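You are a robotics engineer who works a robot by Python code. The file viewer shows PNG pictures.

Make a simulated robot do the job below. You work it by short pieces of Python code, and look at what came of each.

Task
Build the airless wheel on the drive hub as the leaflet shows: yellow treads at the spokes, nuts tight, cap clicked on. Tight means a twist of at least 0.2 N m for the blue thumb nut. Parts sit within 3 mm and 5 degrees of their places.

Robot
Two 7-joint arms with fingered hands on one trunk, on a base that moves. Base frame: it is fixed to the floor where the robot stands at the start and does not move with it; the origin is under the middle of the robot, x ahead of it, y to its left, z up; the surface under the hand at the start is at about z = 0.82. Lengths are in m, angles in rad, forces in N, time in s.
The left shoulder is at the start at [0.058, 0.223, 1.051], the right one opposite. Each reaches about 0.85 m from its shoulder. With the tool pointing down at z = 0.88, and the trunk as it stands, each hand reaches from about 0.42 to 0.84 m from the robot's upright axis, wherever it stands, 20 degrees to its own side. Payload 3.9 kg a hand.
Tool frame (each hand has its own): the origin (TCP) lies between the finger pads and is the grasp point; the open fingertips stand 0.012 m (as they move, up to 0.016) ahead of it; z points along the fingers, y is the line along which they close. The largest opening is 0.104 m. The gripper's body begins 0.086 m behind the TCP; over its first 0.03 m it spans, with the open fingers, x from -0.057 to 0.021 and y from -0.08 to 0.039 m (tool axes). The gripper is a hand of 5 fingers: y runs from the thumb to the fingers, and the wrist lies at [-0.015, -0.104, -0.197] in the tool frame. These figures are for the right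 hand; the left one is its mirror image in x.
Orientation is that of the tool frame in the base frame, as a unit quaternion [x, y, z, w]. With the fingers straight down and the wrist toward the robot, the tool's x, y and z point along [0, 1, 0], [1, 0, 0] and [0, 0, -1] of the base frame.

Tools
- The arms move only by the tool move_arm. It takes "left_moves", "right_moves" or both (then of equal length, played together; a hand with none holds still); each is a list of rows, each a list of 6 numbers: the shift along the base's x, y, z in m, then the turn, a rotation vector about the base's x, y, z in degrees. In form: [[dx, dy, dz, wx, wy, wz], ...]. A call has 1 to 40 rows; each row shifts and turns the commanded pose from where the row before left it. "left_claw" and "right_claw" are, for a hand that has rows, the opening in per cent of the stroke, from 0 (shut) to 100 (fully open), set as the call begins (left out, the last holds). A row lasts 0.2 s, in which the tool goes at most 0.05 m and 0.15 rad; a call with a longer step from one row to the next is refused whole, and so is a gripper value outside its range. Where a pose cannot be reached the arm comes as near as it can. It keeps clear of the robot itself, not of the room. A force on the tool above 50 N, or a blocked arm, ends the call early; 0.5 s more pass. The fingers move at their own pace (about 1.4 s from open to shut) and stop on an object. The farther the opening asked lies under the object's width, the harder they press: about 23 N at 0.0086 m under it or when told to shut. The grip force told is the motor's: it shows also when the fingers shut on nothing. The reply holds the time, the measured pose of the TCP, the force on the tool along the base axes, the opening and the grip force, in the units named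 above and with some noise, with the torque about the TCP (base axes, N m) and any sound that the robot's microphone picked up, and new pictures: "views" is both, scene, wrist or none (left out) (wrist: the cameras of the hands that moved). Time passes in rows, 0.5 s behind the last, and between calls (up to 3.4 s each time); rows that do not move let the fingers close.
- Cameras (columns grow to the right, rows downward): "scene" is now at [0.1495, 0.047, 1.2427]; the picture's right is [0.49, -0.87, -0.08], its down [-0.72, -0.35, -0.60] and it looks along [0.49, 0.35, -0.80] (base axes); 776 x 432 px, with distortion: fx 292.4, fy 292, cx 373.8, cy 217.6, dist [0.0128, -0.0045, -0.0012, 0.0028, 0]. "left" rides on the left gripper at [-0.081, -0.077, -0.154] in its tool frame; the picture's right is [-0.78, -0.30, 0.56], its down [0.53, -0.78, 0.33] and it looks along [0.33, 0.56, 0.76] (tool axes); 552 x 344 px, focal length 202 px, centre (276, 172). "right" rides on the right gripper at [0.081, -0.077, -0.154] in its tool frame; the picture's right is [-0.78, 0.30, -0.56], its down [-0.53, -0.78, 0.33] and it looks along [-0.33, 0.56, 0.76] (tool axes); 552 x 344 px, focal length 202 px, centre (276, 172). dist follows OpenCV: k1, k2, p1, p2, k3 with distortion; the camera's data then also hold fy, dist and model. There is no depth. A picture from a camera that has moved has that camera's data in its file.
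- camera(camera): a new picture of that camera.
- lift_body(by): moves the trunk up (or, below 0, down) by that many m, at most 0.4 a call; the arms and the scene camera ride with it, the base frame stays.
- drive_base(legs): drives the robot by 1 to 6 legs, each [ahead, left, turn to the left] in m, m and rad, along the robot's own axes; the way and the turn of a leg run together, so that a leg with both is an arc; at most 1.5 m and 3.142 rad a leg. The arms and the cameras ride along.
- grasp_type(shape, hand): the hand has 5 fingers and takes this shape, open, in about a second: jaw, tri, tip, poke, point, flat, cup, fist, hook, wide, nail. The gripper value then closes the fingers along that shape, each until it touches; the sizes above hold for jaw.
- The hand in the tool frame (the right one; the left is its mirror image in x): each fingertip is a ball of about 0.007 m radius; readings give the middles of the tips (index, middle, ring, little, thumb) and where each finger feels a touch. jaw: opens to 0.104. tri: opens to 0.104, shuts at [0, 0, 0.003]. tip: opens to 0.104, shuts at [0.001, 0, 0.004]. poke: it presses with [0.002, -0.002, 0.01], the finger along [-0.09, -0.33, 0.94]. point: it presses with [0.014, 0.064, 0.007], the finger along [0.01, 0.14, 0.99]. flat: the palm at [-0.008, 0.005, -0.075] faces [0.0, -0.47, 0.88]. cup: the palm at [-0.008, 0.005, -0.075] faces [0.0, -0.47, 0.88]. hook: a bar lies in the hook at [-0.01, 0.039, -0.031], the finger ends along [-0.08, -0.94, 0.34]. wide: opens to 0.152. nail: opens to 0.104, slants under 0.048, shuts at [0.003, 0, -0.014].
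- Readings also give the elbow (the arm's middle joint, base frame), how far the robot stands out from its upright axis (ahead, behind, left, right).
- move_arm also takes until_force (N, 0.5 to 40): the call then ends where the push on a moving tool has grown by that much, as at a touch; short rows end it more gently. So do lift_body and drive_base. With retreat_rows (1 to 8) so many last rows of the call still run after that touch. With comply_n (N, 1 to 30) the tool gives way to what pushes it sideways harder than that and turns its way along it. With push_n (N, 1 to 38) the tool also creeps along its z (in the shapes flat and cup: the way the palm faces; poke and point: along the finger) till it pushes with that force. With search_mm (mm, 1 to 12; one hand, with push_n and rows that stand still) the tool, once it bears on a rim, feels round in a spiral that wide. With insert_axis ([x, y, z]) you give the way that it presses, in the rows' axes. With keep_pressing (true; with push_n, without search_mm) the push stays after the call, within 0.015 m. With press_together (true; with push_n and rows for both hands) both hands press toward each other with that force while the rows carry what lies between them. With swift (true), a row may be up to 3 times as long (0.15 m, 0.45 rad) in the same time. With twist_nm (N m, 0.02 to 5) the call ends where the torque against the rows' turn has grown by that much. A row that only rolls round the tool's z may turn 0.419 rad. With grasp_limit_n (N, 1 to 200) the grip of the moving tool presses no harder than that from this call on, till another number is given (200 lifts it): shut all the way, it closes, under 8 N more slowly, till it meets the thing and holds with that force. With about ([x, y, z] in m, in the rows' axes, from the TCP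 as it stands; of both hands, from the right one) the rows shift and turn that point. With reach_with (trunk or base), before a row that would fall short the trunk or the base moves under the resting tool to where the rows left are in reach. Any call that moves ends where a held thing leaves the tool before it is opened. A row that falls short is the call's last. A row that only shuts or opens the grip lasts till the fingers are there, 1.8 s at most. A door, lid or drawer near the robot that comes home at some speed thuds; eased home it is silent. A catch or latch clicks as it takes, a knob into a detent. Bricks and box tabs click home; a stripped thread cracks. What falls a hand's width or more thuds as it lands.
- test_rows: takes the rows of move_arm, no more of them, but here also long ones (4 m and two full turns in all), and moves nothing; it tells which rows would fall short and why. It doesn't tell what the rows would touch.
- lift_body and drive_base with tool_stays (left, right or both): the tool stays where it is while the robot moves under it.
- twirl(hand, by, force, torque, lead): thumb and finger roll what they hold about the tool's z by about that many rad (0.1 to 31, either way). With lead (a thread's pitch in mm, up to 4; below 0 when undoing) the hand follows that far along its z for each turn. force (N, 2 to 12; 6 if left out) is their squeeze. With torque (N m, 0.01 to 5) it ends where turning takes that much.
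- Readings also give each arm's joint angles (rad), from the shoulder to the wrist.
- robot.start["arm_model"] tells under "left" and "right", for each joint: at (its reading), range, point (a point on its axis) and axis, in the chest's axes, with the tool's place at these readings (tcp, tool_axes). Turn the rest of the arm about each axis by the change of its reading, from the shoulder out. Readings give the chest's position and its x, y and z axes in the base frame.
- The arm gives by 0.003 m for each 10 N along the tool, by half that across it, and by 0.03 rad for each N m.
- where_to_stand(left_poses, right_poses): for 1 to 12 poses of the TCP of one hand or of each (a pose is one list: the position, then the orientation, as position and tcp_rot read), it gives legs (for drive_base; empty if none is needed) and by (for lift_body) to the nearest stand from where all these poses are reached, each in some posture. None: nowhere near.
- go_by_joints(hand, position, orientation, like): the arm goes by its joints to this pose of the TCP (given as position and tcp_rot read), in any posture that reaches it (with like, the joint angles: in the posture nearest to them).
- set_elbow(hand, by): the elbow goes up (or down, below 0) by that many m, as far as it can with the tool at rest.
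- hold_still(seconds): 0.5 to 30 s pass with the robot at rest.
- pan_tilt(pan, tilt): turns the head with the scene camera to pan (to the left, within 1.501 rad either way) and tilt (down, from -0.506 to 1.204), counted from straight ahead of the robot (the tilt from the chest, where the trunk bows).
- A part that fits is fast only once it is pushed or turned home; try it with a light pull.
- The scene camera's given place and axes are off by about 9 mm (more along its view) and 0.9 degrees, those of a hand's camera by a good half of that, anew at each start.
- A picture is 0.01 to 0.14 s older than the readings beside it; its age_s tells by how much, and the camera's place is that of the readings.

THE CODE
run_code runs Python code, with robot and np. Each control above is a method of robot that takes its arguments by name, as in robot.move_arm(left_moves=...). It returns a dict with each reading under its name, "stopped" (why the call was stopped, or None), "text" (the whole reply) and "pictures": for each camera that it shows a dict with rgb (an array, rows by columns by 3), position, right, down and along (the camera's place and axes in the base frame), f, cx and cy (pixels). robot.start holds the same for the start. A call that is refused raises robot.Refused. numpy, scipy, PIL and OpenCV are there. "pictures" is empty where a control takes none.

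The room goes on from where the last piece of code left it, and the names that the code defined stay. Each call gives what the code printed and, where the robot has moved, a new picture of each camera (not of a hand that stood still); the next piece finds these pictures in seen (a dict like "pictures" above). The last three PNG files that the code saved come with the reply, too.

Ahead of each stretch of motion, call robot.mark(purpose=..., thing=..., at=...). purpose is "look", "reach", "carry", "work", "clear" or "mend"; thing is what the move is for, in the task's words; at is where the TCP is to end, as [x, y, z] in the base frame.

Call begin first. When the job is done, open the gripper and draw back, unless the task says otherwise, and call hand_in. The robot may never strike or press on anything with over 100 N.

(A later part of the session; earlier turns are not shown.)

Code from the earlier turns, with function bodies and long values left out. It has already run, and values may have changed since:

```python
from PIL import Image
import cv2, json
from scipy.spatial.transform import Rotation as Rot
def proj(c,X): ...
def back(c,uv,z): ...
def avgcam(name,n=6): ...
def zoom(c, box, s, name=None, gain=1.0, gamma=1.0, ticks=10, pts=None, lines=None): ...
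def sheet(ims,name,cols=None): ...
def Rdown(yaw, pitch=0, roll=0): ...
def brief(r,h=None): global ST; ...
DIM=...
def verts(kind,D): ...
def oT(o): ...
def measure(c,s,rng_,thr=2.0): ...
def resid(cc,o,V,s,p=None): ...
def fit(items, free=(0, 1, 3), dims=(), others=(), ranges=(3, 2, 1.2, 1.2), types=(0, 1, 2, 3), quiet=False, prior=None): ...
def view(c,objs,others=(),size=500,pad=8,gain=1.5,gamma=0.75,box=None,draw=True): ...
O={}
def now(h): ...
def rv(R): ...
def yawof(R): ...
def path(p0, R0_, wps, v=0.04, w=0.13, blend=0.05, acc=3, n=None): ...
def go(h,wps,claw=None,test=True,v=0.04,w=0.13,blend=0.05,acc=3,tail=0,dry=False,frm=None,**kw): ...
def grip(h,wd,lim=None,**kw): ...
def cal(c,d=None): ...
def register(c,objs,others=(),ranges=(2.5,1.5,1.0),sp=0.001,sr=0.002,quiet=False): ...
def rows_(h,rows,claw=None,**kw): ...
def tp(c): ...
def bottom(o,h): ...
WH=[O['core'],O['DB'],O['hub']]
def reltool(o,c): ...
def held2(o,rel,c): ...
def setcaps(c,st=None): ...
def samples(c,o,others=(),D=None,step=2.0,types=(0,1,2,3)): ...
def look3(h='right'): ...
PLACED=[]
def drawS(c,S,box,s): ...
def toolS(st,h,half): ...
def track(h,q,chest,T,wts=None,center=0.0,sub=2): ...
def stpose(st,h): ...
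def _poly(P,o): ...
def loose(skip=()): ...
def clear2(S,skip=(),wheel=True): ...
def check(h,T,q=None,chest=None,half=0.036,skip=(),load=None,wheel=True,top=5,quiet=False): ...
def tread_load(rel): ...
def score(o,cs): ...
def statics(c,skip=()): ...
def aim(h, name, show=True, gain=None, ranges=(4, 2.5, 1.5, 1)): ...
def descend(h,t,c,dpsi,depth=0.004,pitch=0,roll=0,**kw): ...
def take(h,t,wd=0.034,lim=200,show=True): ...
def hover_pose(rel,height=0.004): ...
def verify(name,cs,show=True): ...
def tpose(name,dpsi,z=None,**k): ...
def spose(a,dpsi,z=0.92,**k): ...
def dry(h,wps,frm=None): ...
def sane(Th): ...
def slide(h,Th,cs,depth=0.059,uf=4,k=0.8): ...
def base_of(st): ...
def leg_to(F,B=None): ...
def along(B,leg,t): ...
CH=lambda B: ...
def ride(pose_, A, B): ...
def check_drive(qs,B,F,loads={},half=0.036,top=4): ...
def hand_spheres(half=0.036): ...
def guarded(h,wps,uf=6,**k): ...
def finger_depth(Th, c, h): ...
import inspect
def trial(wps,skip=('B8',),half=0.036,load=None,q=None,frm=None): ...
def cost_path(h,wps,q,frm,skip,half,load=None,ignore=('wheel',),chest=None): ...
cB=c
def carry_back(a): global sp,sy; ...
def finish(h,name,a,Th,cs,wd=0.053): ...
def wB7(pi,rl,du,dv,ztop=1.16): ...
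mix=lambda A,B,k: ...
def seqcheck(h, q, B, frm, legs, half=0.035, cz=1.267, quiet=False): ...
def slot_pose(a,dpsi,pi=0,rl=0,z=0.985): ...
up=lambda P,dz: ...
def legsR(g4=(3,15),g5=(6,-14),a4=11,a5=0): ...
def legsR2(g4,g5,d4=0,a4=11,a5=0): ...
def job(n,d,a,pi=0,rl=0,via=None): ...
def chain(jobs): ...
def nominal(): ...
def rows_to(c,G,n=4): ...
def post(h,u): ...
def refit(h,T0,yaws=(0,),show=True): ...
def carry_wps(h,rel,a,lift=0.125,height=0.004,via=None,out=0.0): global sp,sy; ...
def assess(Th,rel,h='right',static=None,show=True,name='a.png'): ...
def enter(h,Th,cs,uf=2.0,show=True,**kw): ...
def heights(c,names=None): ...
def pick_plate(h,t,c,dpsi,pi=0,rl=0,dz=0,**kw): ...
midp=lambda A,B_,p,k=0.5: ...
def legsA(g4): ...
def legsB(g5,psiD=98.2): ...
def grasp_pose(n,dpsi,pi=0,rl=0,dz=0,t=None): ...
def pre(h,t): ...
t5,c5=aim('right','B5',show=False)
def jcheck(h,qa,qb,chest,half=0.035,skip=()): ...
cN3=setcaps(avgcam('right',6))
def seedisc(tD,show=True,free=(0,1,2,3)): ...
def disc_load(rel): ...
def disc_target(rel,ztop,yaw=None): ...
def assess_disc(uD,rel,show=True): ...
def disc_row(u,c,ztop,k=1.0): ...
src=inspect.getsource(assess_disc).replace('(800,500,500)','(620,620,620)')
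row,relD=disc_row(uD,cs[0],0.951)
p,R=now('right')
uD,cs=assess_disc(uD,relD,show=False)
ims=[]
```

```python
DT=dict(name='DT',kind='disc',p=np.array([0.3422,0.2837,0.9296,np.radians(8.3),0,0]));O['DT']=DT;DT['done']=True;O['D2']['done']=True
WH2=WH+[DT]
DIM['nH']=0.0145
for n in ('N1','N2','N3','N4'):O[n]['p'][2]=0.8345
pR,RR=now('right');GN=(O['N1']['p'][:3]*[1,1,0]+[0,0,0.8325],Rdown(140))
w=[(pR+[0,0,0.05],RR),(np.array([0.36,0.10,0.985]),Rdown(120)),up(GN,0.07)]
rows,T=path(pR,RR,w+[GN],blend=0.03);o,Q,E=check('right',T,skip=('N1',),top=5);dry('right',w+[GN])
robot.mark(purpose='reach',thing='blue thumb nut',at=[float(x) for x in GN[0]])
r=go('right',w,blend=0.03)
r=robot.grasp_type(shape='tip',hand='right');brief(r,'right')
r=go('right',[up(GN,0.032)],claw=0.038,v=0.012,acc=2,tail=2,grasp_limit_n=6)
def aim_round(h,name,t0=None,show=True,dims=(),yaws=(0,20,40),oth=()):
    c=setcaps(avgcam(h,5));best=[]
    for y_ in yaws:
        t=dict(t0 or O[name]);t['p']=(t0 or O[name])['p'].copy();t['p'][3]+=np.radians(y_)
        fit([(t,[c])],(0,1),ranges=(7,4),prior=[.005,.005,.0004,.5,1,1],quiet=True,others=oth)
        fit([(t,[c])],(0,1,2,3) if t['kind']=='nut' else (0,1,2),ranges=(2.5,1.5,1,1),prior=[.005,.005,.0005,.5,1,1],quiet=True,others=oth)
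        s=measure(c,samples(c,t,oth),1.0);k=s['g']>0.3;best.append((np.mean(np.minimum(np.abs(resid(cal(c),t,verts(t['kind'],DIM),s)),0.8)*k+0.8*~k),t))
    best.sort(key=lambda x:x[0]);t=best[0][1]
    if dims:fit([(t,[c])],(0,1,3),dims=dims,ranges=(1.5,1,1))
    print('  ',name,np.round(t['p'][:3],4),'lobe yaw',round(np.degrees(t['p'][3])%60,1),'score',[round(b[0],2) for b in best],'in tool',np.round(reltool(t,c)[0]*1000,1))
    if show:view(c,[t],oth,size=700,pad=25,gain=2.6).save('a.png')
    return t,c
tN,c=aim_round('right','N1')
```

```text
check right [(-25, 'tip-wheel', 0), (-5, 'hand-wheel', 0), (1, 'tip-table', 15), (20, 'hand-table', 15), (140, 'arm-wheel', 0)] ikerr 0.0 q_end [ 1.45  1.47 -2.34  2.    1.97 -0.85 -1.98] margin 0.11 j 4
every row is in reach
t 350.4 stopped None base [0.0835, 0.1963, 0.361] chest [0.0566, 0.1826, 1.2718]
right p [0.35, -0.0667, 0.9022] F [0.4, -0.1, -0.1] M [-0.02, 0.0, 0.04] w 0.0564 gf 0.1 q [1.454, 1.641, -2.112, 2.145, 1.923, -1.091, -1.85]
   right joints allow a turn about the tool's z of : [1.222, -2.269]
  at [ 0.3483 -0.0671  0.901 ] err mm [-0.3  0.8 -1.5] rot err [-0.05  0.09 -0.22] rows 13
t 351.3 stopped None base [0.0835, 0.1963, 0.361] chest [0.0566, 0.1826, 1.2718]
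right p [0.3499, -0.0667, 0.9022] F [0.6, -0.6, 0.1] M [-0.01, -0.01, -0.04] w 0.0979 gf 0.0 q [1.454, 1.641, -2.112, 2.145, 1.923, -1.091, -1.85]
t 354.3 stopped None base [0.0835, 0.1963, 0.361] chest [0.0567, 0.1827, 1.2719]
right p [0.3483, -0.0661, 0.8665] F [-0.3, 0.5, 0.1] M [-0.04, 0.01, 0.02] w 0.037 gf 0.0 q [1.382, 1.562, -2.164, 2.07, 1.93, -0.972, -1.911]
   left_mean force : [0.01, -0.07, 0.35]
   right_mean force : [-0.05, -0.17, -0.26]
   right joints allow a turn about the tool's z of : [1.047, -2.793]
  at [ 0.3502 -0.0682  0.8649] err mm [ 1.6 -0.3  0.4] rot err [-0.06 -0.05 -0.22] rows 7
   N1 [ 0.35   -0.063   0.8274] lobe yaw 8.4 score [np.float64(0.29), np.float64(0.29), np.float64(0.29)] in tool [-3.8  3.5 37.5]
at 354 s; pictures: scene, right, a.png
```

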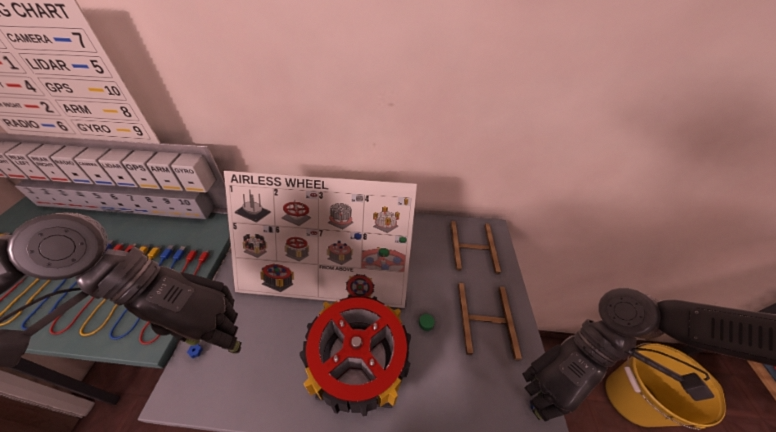

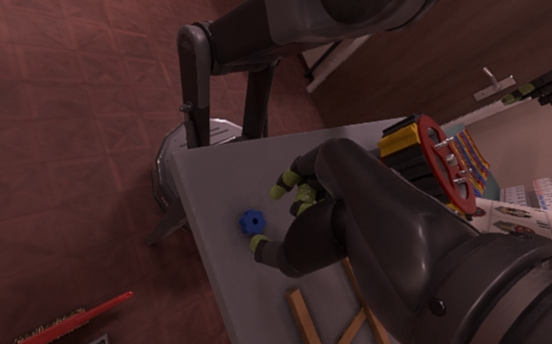

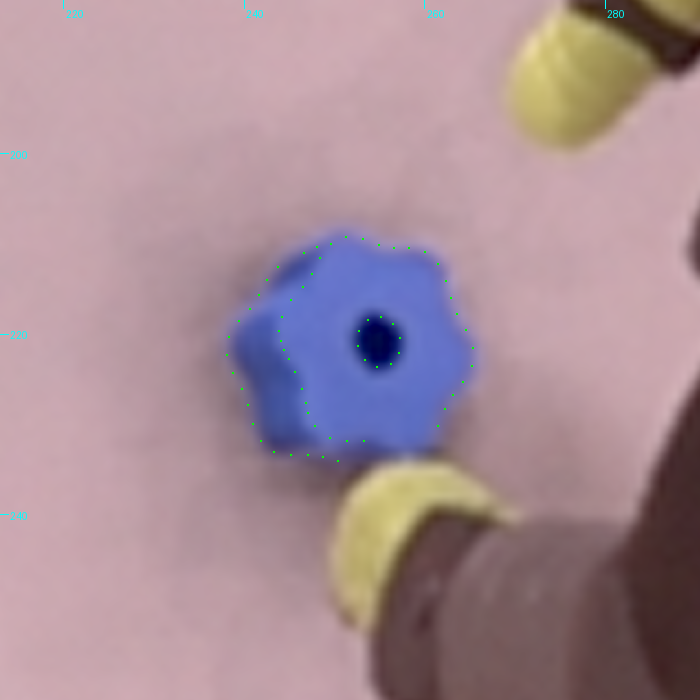

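```python
cN1=c;D0=dict(DIM)
def lobefit(n,c,z):
    best=[]
    for y_ in (0,20,40):
        t=dict(O[n]);t['p']=O[n]['p'].copy();t['p'][2]=z;t['p'][3]=np.radians(y_)
        fit([(t,[c])],(0,1),ranges=(6,3),quiet=True);fit([(t,[c])],(0,1,3),ranges=(2,1.2,1),quiet=True)
        s=measure(c,samples(c,t,[]),1.0);k=s['g']>0.3;best.append((np.mean(np.minimum(np.abs(resid(cal(c),t,verts(t['kind'],DIM),s)),0.8)*k+0.8*~k),t))
    best.sort(key=lambda x:x[0]);return best[0]
for nH in (0.010,0.011,0.012,0.013,0.014):
    DIM['nH']=nH;DIM['nR']=0.013;DIM['nr']=0.011
    its=[(lobefit(n,k,0.8198+nH)[1],[k]) for n,k in (('N1',cN1),('N3',cN3),('N4',cB))]
    fit(its,(0,1,3),dims=('nR','nr','nh'),ranges=(1.5,1,1),quiet=True)
    sc=[]
    for t,(k,) in its:
        s=measure(k,samples(k,t,[]),1.0);g=s['g']>0.3;sc.append(round(float(np.mean(np.abs(resid(cal(k),t,verts('nut',DIM),s))[g])),3))
    print(nH,[round(DIM[d]*1000,2) for d in ('nR','nr','nh')],sc,[(np.round(t['p'][:2],4).tolist(),round(np.degrees(t['p'][3])%60)) for t,_ in its])
```

```text
0.01 [np.float64(13.7), np.float64(11.3), np.float64(3.07)] [0.243, 0.199, 0.194] [([0.3501, -0.0648], 7), ([0.7289, 0.4444], 4), ([0.6744, 0.6767], 22)]
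0.011 [np.float64(13.61), np.float64(11.22), np.float64(3.09)] [0.184, 0.225, 0.178] [([0.3501, -0.0653], 7), ([0.7284, 0.4431], 3), ([0.6743, 0.6767], 22)]
0.012 [np.float64(13.44), np.float64(11.09), np.float64(3.05)] [0.165, 0.123, 0.159] [([0.3501, -0.0658], 7), ([0.7322, 0.4552], 31), ([0.6741, 0.6767], 22)]
0.013 [np.float64(13.31), np.float64(10.91), np.float64(3.03)] [0.183, 0.171, 0.168] [([0.3501, -0.0662], 7), ([0.7316, 0.4539], 32), ([0.6738, 0.6768], 22)]
0.014 [np.float64(13.23), np.float64(10.88), np.float64(3.02)] [0.255, 0.204, 0.159] [([0.3501, -0.0668], 7), ([0.7309, 0.4522], 33), ([0.6737, 0.6768], 22)]
at 354 s; pictures: none, as the robot has not moved
```

```python
DIM.update(nH=0.012,nR=0.01344,nr=0.01109,nh=0.003)
for n in ('N1','N2','N3','N4'):O[n]['p'][2]=0.8318
O['N3']['p'][[0,1,3]]=[0.7300,0.4500,np.radians(31)];O['N4']['p'][[0,1,3]]=[0.674,0.6767,np.radians(22)]
tN,c=aim_round('right','N1',show=False)
def valley(t,near): a=np.degrees(t['p'][3])+30;return a+60*round((near-a)/60)
G=(tN['p'][:3]+[0,0,-0.0002],Rdown(valley(tN,143)))
r=rows_('right',rows_to(c,G,n=5),until_force=3)
uN,c=aim_round('right','N1',t0=tN,yaws=(0,));print(np.array(r['right_fingertips'])[[0,4]])
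```

```text
N1 [ 0.3501 -0.0657  0.8317] lobe yaw 7.0 score [np.float64(0.18), np.float64(0.19), np.float64(0.19)] in tool [-1.9  1.7 33.2]
t 356.2 stopped None base [0.0835, 0.1963, 0.361] chest [0.0569, 0.1829, 1.2719]
right p [0.3485, -0.0646, 0.8327] F [1.1, -0.6, 0.1] M [0.01, 0.0, 0.03] w 0.0371 gf 0.0 q [1.312, 1.384, -2.18, 1.986, 1.876, -1.002, -2.08]
   right_touch : [[0.0031, 0.0283, 0.0129], None, None, None, None]
   right joints allow a turn about the tool's z of : [1.396, -2.443]
  at [ 0.3481 -0.0646  0.833 ] yaw 157.11 tilt [0.26 0.01]
   N1 [ 0.3476 -0.0673  0.8373] lobe yaw 5.2 score [np.float64(0.26)] in tool [ 2.6 -0.5 -4.3]
[[-0.0001  0.0259  0.0037]
 [ 0.     -0.0269  0.0036]]
at 356 s; pictures: scene, right, a.png
```

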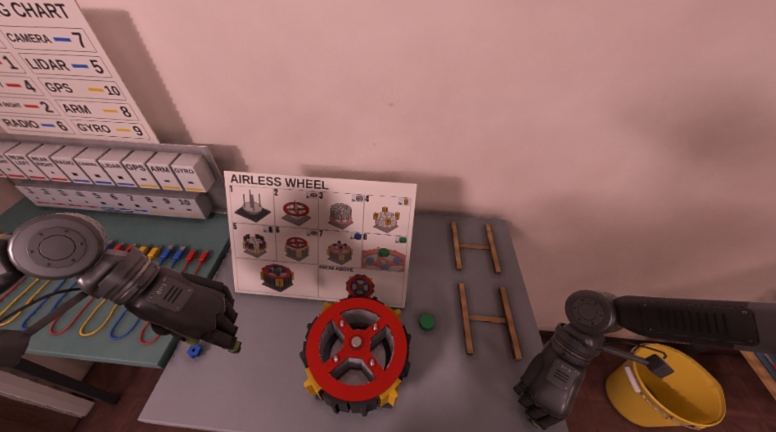

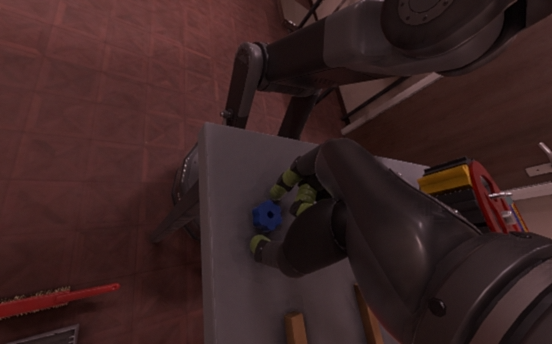

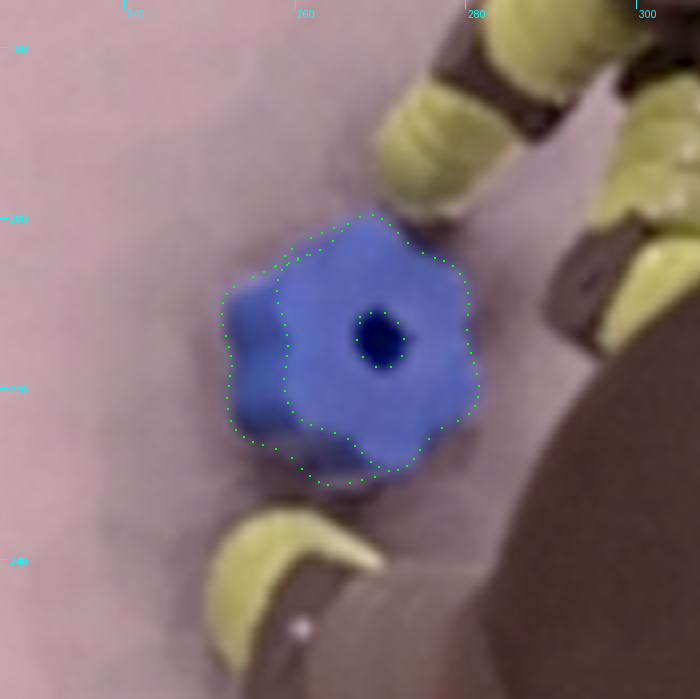

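```python
r=rows_('right',[[0,0,0.0006,0,0,0]]+[[0]*6]*5,claw=0.012,grasp_limit_n=6);print(np.array(r['right_fingertips'])[[0,4]])
def nutfit(h,t0,z=None,free=(0,1,3),dims=(),show=True,oth=(),c=None,yaws=(0,)):
    c=c or setcaps(avgcam(h,6));best=[]
    for y_ in yaws:
        t=dict(t0);t['name']='nut';t['p']=t0['p'].copy();t['p'][3]+=np.radians(y_)
        if z is not None:t['p'][2]=z
        fit([(t,[c])],(0,1),ranges=(5,3),quiet=True,others=oth);fit([(t,[c])],free,dims=dims,ranges=(2,1.2,1),others=oth,quiet=True,prior=[.005,.005,.0005,.5,.06,.06])
        s=measure(c,samples(c,t,oth),1.0);k=s['g']>0.3;best.append((np.mean(np.minimum(np.abs(resid(cal(c),t,verts(t['kind'],DIM),s)),0.8)*k+0.8*~k),t))
    best.sort(key=lambda x:x[0]);t=best[0][1];rel=reltool(t,c)
    print('   in tool',np.round(rel[0]*1000,1),'axis in tool (deg)',np.round(np.degrees(rel[1][:2,2]),1),'lobe-hand',round((np.degrees(t['p'][3])-yawof(tp(c)[1]))%60,1),'score',round(best[0][0],2),{d:round(DIM[d]*1000,2) for d in dims})
    if show:view(c,[t],oth,size=700,pad=22,gain=2.6).save('a.png')
    return t,rel,c
uN,relN,c=nutfit('right',uN,z=0.8318,dims=('nR','nr'))
```

```text
t 358.0 stopped None base [0.0835, 0.1963, 0.361] chest [0.0569, 0.1828, 1.2719]
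right p [0.3482, -0.0647, 0.8332] F [0.4, 0.3, 0.9] M [0.03, -0.02, 0.0] w 0.0212 gf 2.8 q [1.314, 1.386, -2.178, 1.988, 1.876, -1.002, -2.079]
   left_mean force : [0.02, -0.01, 0.04]
   right_mean force : [0.07, 0.01, 0.13]
   right_touch : [[0.0017, 0.0136, 0.0037], None, None, None, [0.0019, -0.0121, 0.0033]]
   right joints allow a turn about the tool's z of : [1.396, -2.443]
  at [ 0.348  -0.0647  0.8334] yaw 157.07 tilt [ 0.27 -0.  ]
[[ 0.0009  0.0177  0.0036]
 [ 0.0003 -0.0172  0.0032]]
   in tool [ 4.1 -2.1  1.6] axis in tool (deg) [-0.2  0.1] lobe-hand 29.8 score 0.57 {'nR': np.float64(13.99), 'nr': np.float64(12.25)}
at 358 s; pictures: scene, right, a.png
```

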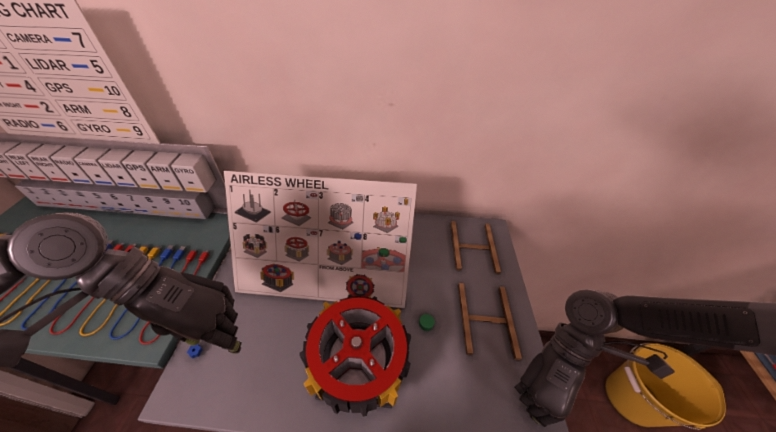

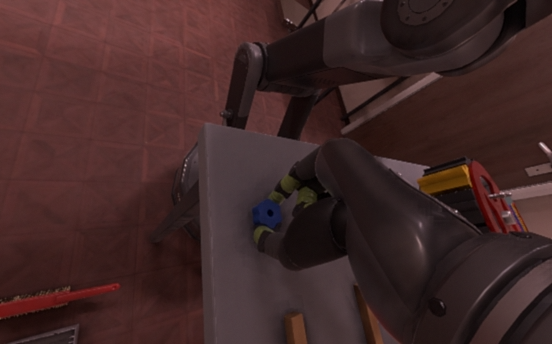

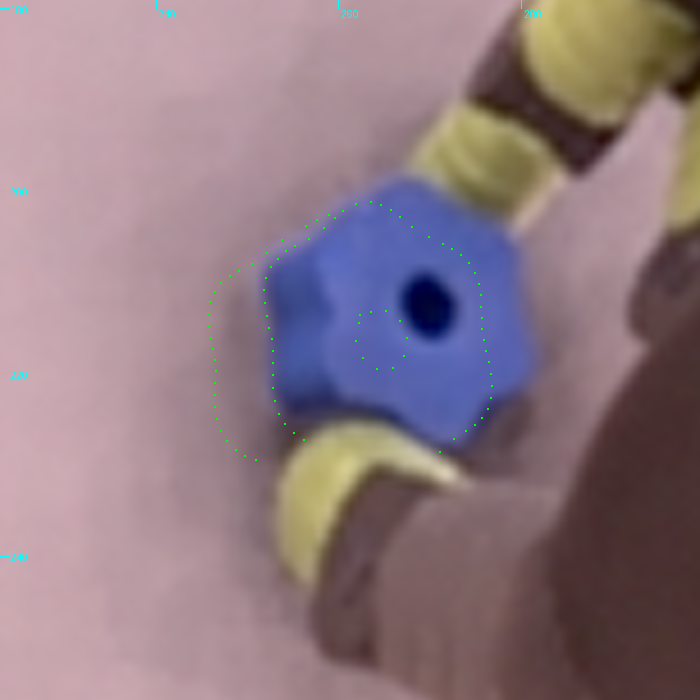

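```python
DIM.update(nR=0.01344,nr=0.01109)
from scipy import ndimage as ndi
def bore(c,u0,rad=16):
    I=c['rgb'].astype(float);x0,y0=int(u0[0]-rad*1.5),int(u0[1]-rad*1.5);P=I[max(y0,0):y0+3*rad,max(x0,0):x0+3*rad];x0,y0=max(x0,0),max(y0,0)
    blue=(P[...,2]>1.35*P[...,0]+4)&(P[...,2]>15);lab,n=ndi.label(blue);k=1+np.argmax(ndi.sum(blue,lab,range(1,n+1)));m=ndi.binary_fill_holes(lab==k);inner=ndi.binary_erosion(m,iterations=3)
    g=ndi.gaussian_filter(P[...,1]+P[...,2]*0.5,0.7);gm=np.where(inner,g,1e9);j,i=np.unravel_index(gm.argmin(),g.shape);yy,xx=np.mgrid[:g.shape[0],:g.shape[1]]
    near=np.hypot(yy-j,xx-i);top=np.median(g[(near>5)&(near<7)&m]);w=np.clip(top*0.8-g,0,None)*(near<5)
    return np.array([x0+(w*xx).sum()/w.sum(),y0+(w*yy).sum()/w.sum()])+PIXOFF
PIXOFF=0.0
cc=cal(c);ub=bore(c,proj(cc,uN['p'][:3]));print(ub,back(cc,ub,0.8318))
uN['p'][:3]=back(cc,ub,0.8318)
uN,relN,c=nutfit('right',uN,c=c,dims=('nR','nr','nh'));print(proj(cc,uN['p'][:3]))
```

```text
[269.733  212.4793] [ 0.3444 -0.0638  0.8318]
   in tool [0.4 3.5 1.6] axis in tool (deg) [-0.2  0.1] lobe-hand 30.1 score 0.22 {'nR': np.float64(13.72), 'nr': np.float64(11.4), 'nh': np.float64(3.31)}
[269.7942 212.6934]
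at 358 s; pictures: a.png
```

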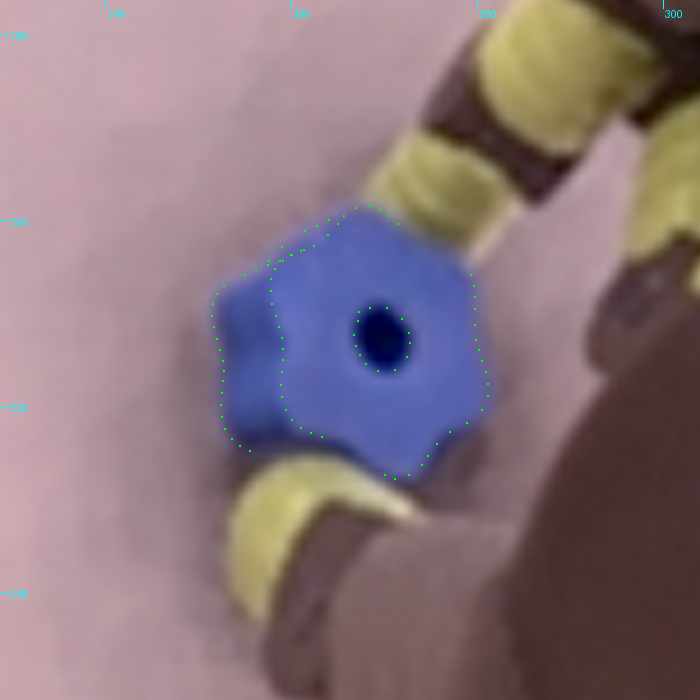

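```python
def stud(k): a=np.radians(8.35+45+90*k);return np.array([0.3422+0.045*np.cos(a),0.2838+0.045*np.sin(a),0.9445])
NUTS=[]
def nut_pose(rel,k,psi,gap):
    # tool pose that holds the nut upright over stud k, its foot 'gap' over the stud's tip
    R=Rdown(psi);ax=R@rel[1][:,2];R=Rot.from_rotvec(np.cross(ax,[0,0,1.])).as_matrix()@R
    return stud(k)+[0,0,gap+DIM['nH']]-R@rel[0],R
def assess_nut(h,u,rel,k,show=True,kind='nut'):
    cs=look3(h);c=cs[0];c['dv']=np.zeros(6);u=dict(u);u['p']=u['p'].copy();st=WH2+PLACED+NUTS;held2(u,rel,c)
    fit([(u,[c])],(0,1,3) if kind=='nut' else (0,1),ranges=(3,2,1.2),quiet=True,prior=[.002,.002,.0003,.3,.03,.03]);rel=reltool(u,c)
    tgt=stud(k) if kind=='nut' else np.array([0.3422,0.2838,0.9384]);hh=DIM['nH' if kind=='nut' else 'kH'];use=[]
    for x in cs:
        if len(samples(x,DT,st+[u])['u'])<80:continue
        register(x,[DT,O['hub']]+[O[n] for n in('Y1','Y2','Y3','Y4')]+NUTS,st+[u],ranges=(5,3.5,2.5,1.5,1),sp=0.002,sr=0.003,quiet=True)
        if x is c:held2(u,rel,c)
        if len(samples(x,u,st)['u'])>12:use.append(x)
    def rep(l):
        b=bottom(u,hh);print('  ',l,'foot off mm',np.round((b-tgt)*1000,2),'tilt',np.round(np.degrees(u['p'][4:]),1),'in tool',np.round(reltool(u,c)[0]*1000,1))
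    rep('own');u0=dict(u);u0['p']=u['p'].copy()
    if len(use)>1:
        fit([(u,use)],(0,1,2,3) if kind=='nut' else (0,1,2),others=st,ranges=(2,1.2,1),prior=[.002,.002,.0015,.3,.03,.03]);rep('all '+str([x['name'] for x in use]))
    if show:
        ims=[]
        for x in cs:
            m=u['p'][:3]-[0,0,0.014];q=proj(cal(x),m);dd=(m-x['position'])@x['along'];s=0.04*x['f']/max(0.05,dd)
            if dd>0.05 and 0<q[0]<x['rgb'].shape[1] and 0<q[1]<x['rgb'].shape[0]:ims.append(view(x,[u]+st,size=600,box=(q[0]-s,q[1]-s,q[0]+s,q[1]+s),gain=2.2))
        sheet(ims,'a.png')
    return u,cs,u0
p0,R0=now('right');pt,Rt=nut_pose(relN,2,150,0.004)
w=[(p0+[0,0,0.06],R0),(np.array([0.335,0.08,0.99]),Rt),(pt+[0,0,0.028],Rt),(pt,Rt)]
rows,T=path(p0,R0,w,blend=0.03);o,Q,E=check('right',T,skip=('N1',),half=0.018,top=5)
robot.mark(purpose='carry',thing='blue thumb nut',at=[float(x) for x in pt-[0,0,0.01]])
r=go('right',w,blend=0.03,tail=1)
uN,cs,u0=assess_nut('right',uN,relN,2)
```

```text
check right [(2, 'tip-table', 0), (6, 'tip-wheel', 13), (22, 'hand-table', 0), (25, 'hand-wheel', 13), (167, 'arm-table', 0)] ikerr 0.0 q_end [ 1.51  0.59 -1.91  2.11  1.88 -0.84 -0.98] margin 0.16 j 4
t 362.0 stopped None base [0.0835, 0.1963, 0.361] chest [0.0564, 0.185, 1.2712]
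right p [0.3177, 0.2446, 0.9635] F [-0.8, 0.0, -0.2] M [0.01, -0.04, 0.02] w 0.0229 gf 3.4 q [1.508, 0.613, -1.892, 2.122, 1.878, -0.855, -0.986]
   right_touch : [[0.0013, 0.0126, 0.004], None, None, None, [0.0017, -0.0122, 0.0028]]
   right joints allow a turn about the tool's z of : [1.222, -2.967]
  at [0.3185 0.244  0.963 ] err mm [-0.1 -2.4  0.9] rot err [ 0.03 -0.04  0.19] rows 14
   own foot off mm [-0.33 -3.51  6.23] tilt [-0.7  0.1] in tool [0.4 4.2 1.6]
nut [0.315  0.2442 0.9629] [ 1.35 -0.66  0.12] res [(55, 0.18), (10, 0.17), (30, 0.19)]
   all ['right', 'scene', 'left'] foot off mm [-0.35 -3.64  6.44] tilt [-0.7  0.1] in tool [0.6 4.2 1.4]
at 362 s; pictures: scene, right, a.png
```

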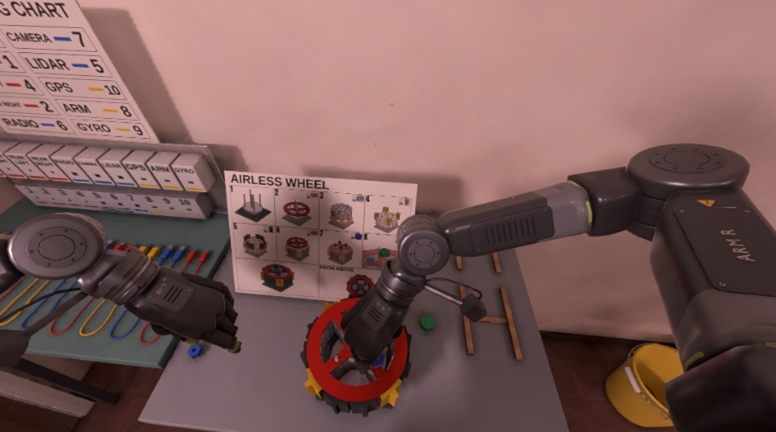

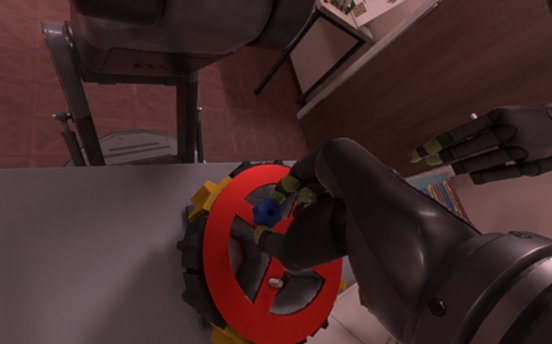

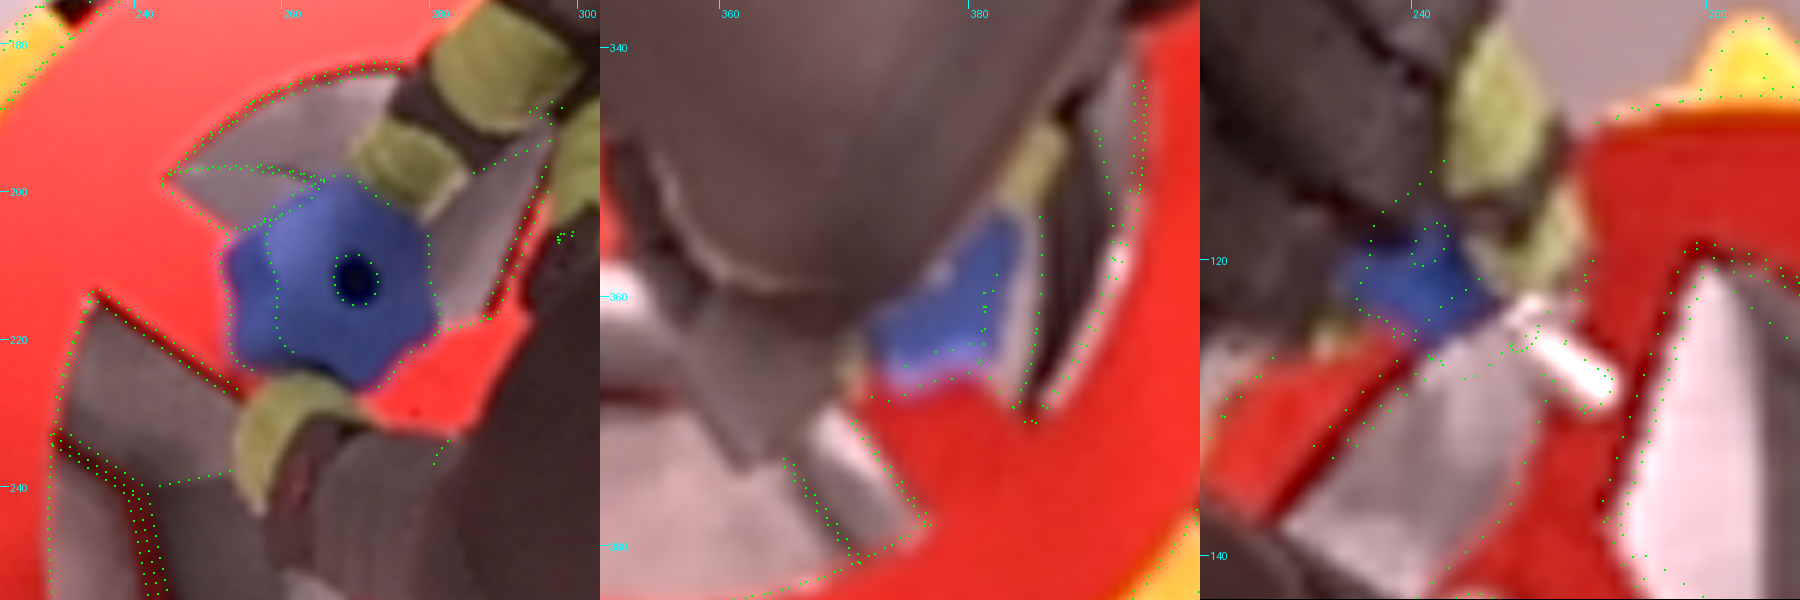

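```python
def nut_row(u,k,gap,kind='nut'):
    tgt=stud(k) if kind=='nut' else np.array([0.3422,0.2838,0.9384]);b=bottom(u,DIM['nH' if kind=='nut' else 'kH']);return np.r_[tgt+[0,0,gap]-b,0,0,0]
relN=reltool(uN,cs[0]);row=nut_row(uN,2,0.0025)
r=rows_('right',[row*0.6,row*0.4,[0]*6])
uN,cs,u0=assess_nut('right',uN,relN,2)
```

```text
t 363.0 stopped None base [0.0835, 0.1963, 0.361] chest [0.0564, 0.185, 1.2712]
right p [0.318, 0.2481, 0.9584] F [0.4, -0.2, -0.8] M [0.02, -0.02, 0.0] w 0.0229 gf 3.3 q [1.496, 0.597, -1.892, 2.101, 1.873, -0.852, -0.99]
   right_touch : [[0.001, 0.0128, 0.004], None, None, None, [0.0022, -0.012, 0.0034]]
   right joints allow a turn about the tool's z of : [1.222, -2.967]
  at [0.3181 0.2485 0.959 ] yaw 150.02 tilt [ 0.07 -0.08]
   own foot off mm [0.8  0.42 1.26] tilt [-0.7  0.1] in tool [0.6 4.  1.4]
nut [0.3158 0.2497 0.9554] [ 0.62 -0.7   0.13] res [(53, 0.12), (7, 0.23), (37, 0.23)]
   all ['right', 'scene', 'left'] foot off mm [ 0.43  1.87 -1.07] tilt [-0.7  0.1] in tool [-0.5  5.1  3.7]
at 363 s; pictures: scene, right, a.png
```

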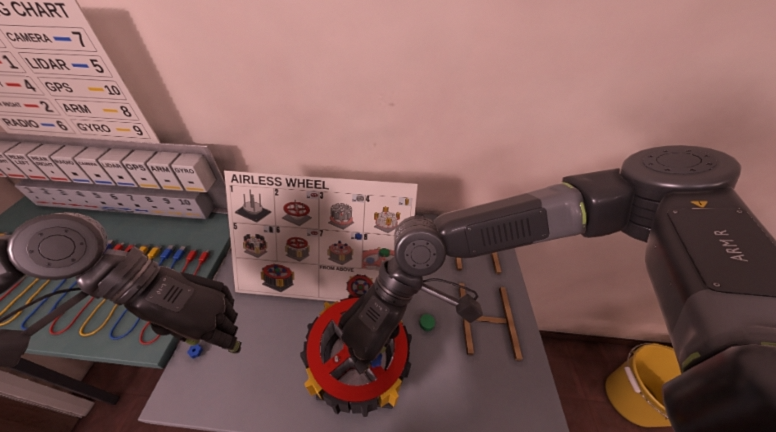

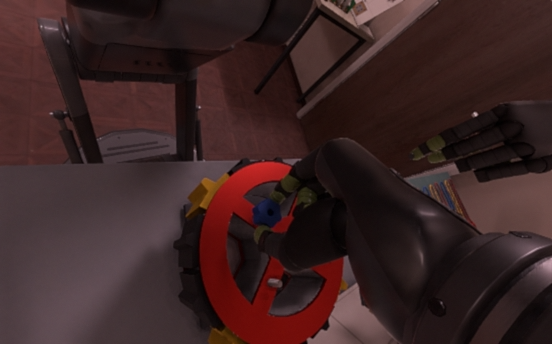

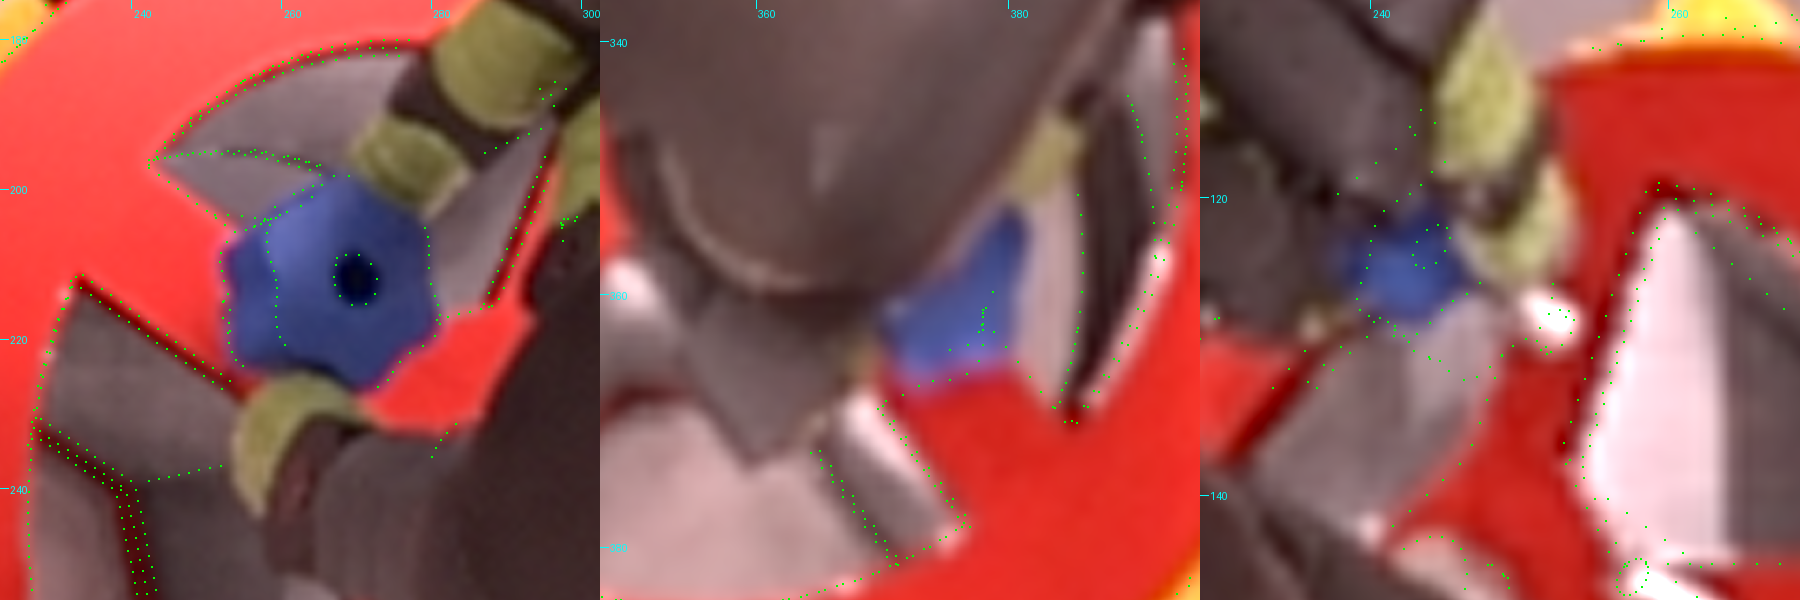

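```python
def sil(c,o,box,s=8):
    t,R=oT(o);V=verts(o['kind'],DIM)@R.T+t;U=(proj(cal(c),V)-box[:2])*s;M=np.zeros((int((box[3]-box[1])*s),int((box[2]-box[0])*s)),np.uint8)
    cv2.fillConvexPoly(M,cv2.convexHull(U.astype(np.float32)).round().astype(np.int32),1);return M
def along_ray(u,c,d):
    v=dict(u);v['p']=u['p'].copy();r_=u['p'][:3]-cal(c)['position'];v['p'][:3]+=r_/abs(r_[2])*d;return v
ims=[]
for x in cs[1:]:
    q=proj(cal(x),u0['p'][:3]-[0,0,0.006]);box=np.array([q[0]-14,q[1]-14,q[0]+14,q[1]+14])
    for d in (-0.004,-0.002,0,0.002):
        v=along_ray(u0,cs[0],d);I=np.array(zoom(x,box,14,None,2.6,0.75,0));M=sil(x,v,box,14)[:I.shape[0],:I.shape[1]]
        cn,_=cv2.findContours(M,cv2.RETR_EXTERNAL,cv2.CHAIN_APPROX_NONE);cv2.drawContours(I,cn,-1,(0,255,0),1)
        s_=(proj(cal(x),np.array([stud(2),stud(2)-[0,0,0.015]]))-box[:2])*14;cv2.line(I,tuple(int(a) for a in s_[0]),tuple(int(a) for a in s_[1]),(255,255,0),1);ims.append(Image.fromarray(I))
sheet(ims,'a.png',cols=4)
for d in (-0.004,-0.002,0,0.002):print(d,np.round((bottom(along_ray(u0,cs[0],d),0.012)-stud(2))*1000,1))
```

```text
-0.004 [ 1.5 -2.2  5.3]
-0.002 [ 1.1 -0.9  3.3]
0 [0.8 0.4 1.3]
0.002 [ 0.5  1.7 -0.7]
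at 363 s; pictures: a.png
```

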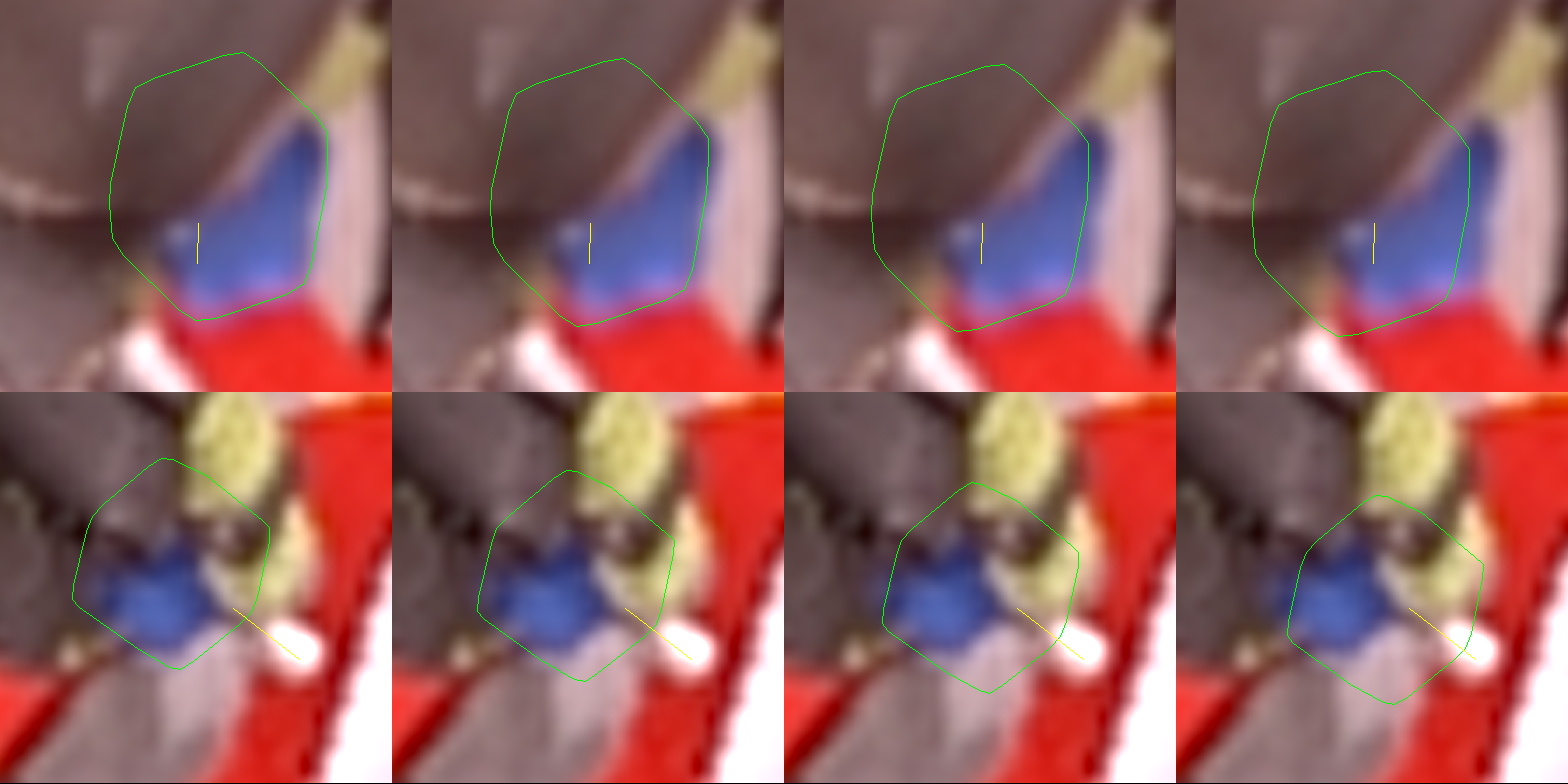

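```python
ims=[]
for c_,n in ((cN3,'N3'),(c5,'N3'),(cN1,'N1')):
    u=proj(cal(c_),O[n]['p'][:3]-[0,0,0.006]);ims.append(zoom(c_,(u[0]-20,u[1]-20,u[0]+20,u[1]+20),14,None,3.2,0.7,0))
    d_=O[n]['p'][:3]-cal(c_)['position'];print(n,'elev',np.degrees(np.arcsin(-d_[2]/np.linalg.norm(d_))),'dist',np.linalg.norm(d_))
sheet(ims,'a.png')
# triangulate the bore of N3 from the stored views
obs=[(k,bore(k,proj(cal(k),O['N3']['p'][:3]),12)) for k in (cN3,c5,cB)]
from scipy.optimize import least_squares
s=least_squares(lambda X:np.concatenate([proj(cal(k),X)-u for k,u in obs]),O['N3']['p'][:3]);print(s.x,np.round(s.fun,2))
```

```text
N3 elev 29.986721783166136 dist 0.31646925592934894
N3 elev 39.78482166064494 dist 0.34638840061288206
N1 elev 60.722335040040434 dist 0.2169448254529505
[0.7312 0.4462 0.8328] [ 0.64 -6.45  3.69  2.17 -0.6   0.48]
at 363 s; pictures: a.png
```

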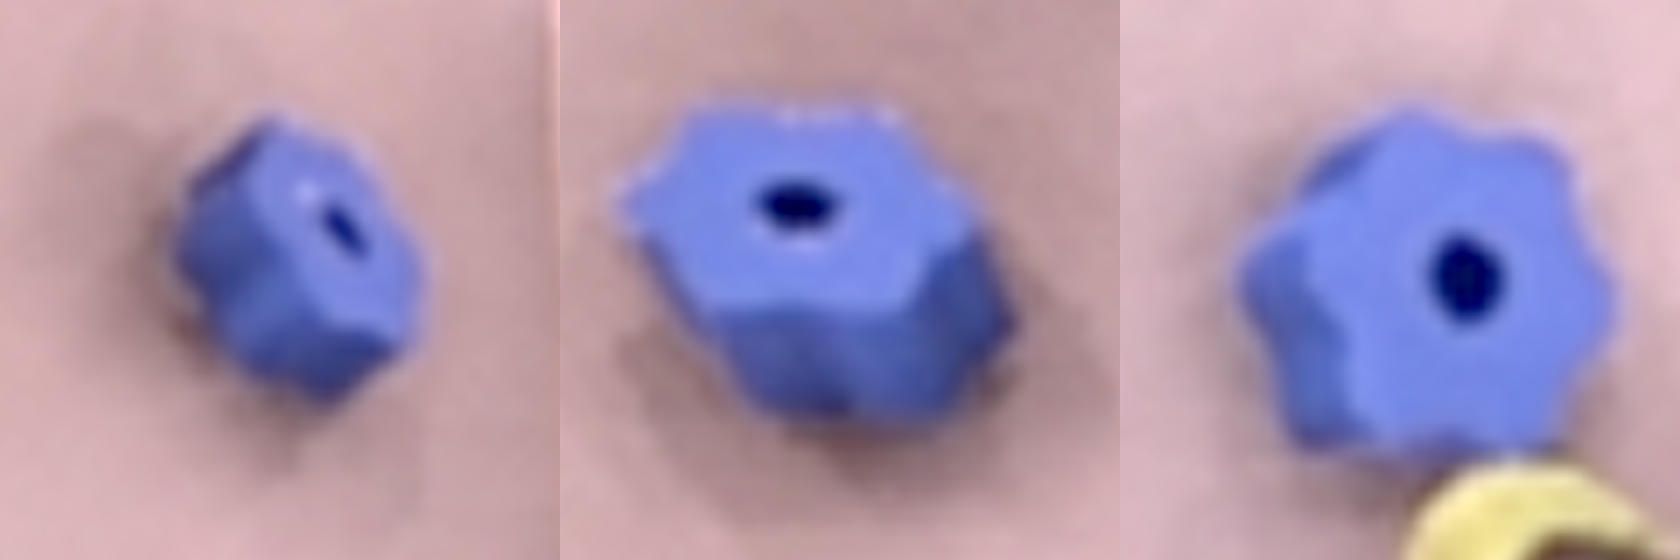

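```python
uN=along_ray(u0,cs[0],-0.0037);relN=reltool(uN,cs[0]);row=nut_row(uN,2,0);row[2]=0;print(row,relN[0]);z0=now('right')[0][2]
r=rows_('right',[row,[0]*6]+[[0,0,-0.001,0,0,0]]*10+[[0,0,-0.0015,0,0,0]]*9,until_force=1.5,grasp_limit_n=8);print('sank',z0-now('right')[0][2]);print(r['text'][:200])
def sidechk(h,u,rel,k,ds=(0,)):
    cs=look3(h);c=cs[0];c['dv']=np.zeros(6);u=dict(u);u['p']=u['p'].copy();st=WH2+PLACED+NUTS;held2(u,rel,c)
    fit([(u,[c])],(0,1,3),ranges=(3,2,1.2),quiet=True,prior=[.002,.002,.0003,.3,.03,.03]);rel=reltool(u,c);ims=[]
    for x in cs:
        if len(samples(x,DT,st+[u])['u'])>=80:register(x,[DT,O['hub']]+[O[n] for n in('Y1','Y2','Y3','Y4')]+NUTS,st+[u],ranges=(5,3.5,2.5,1.5,1),sp=0.002,sr=0.003,quiet=True)
        if x is c:held2(u,rel,c)
        m=u['p'][:3]-[0,0,0.012];dd=(m-x['position'])@x['along'];q=proj(cal(x),m);s=0.035*x['f']/max(dd,0.05)
        if dd<0.05 or not(0<q[0]<x['rgb'].shape[1] and 0<q[1]<x['rgb'].shape[0]):continue
        box=np.array([q[0]-s,q[1]-s,q[0]+s,q[1]+s]);S=int(round(280/s));I=np.array(zoom(x,box,S,None,2.6,0.75,0));M=sil(x,u,box,S)[:I.shape[0],:I.shape[1]]
        cn,_=cv2.findContours(M,cv2.RETR_EXTERNAL,cv2.CHAIN_APPROX_NONE);cv2.drawContours(I,cn,-1,(0,255,0),1)
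        if k is not None:s_=(proj(cal(x),np.array([stud(k),stud(k)-[0,0,0.015]]))-box[:2])*S;cv2.line(I,tuple(int(a) for a in s_[0]),tuple(int(a) for a in s_[1]),(255,255,0),1)
        ims.append(Image.fromarray(I))
    sheet(ims,'a.png');print('   top centre minus stud tip mm',np.round((u['p'][:3]-stud(k))*1000,2),'in tool',np.round(rel[0]*1000,1),'lobe yaw',round(np.degrees(u['p'][3])%60,1))
    return u,rel,cs
uN,relN,cs=sidechk('right',uN,relN,2)
```

```text
[-0.0014  0.002   0.      0.      0.      0.    ] [ 0.0024  0.0023 -0.0023]
t 364.9 stopped stopped in row 7 (right hand): the force on the tool changed by as much as was asked; the commanded pose now lies on the row's line, as far along as the tool got base [0.0835, 0.1963, 0.361] chest [0.0562, 0.1852, 1.2712]
right p [0.3171, 0.2521, 0.9556] F [-1.1, 0.0, -0.5] M [0.03, 0.02, 0.0] w 0.023 gf 4.2 q [1.487, 0.59, -1.894, 2.096, 1.866, -0.848, -0.988]
   right_touch : [[0.0026, 0.0127, 0.0042], None, None, None, [0.002, -0.0118, 0.0034]]
   right joints allow a turn about the tool's z of : [1.222, -2.967]
   stopped in row 7 (right hand) : the force on the tool changed by as much as was asked; the commanded pose now lies on the row's line, as far along as the tool got
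  at [0.3169 0.2498 0.9556] yaw 150.09 tilt [ 0.11 -0.  ]
sank 0.003387693957990545
t: 364.9
left_position: [0.2553, 0.4827, 1.0281]
left_tcp_rot: [1.0, 0.025, -0.001, 0.003]
left_contact_force: [0.0, -0.2, 0.2]
left_moment: [-0.01, -0.01, 0.01]
left_gripper_width: 0.0519
left_grip_f
   top centre minus stud tip mm [-0.2   0.04 14.17] in tool [ 2.9  2.5 -2.3] lobe yaw 1.7
at 365 s; pictures: scene, right, a.png
```

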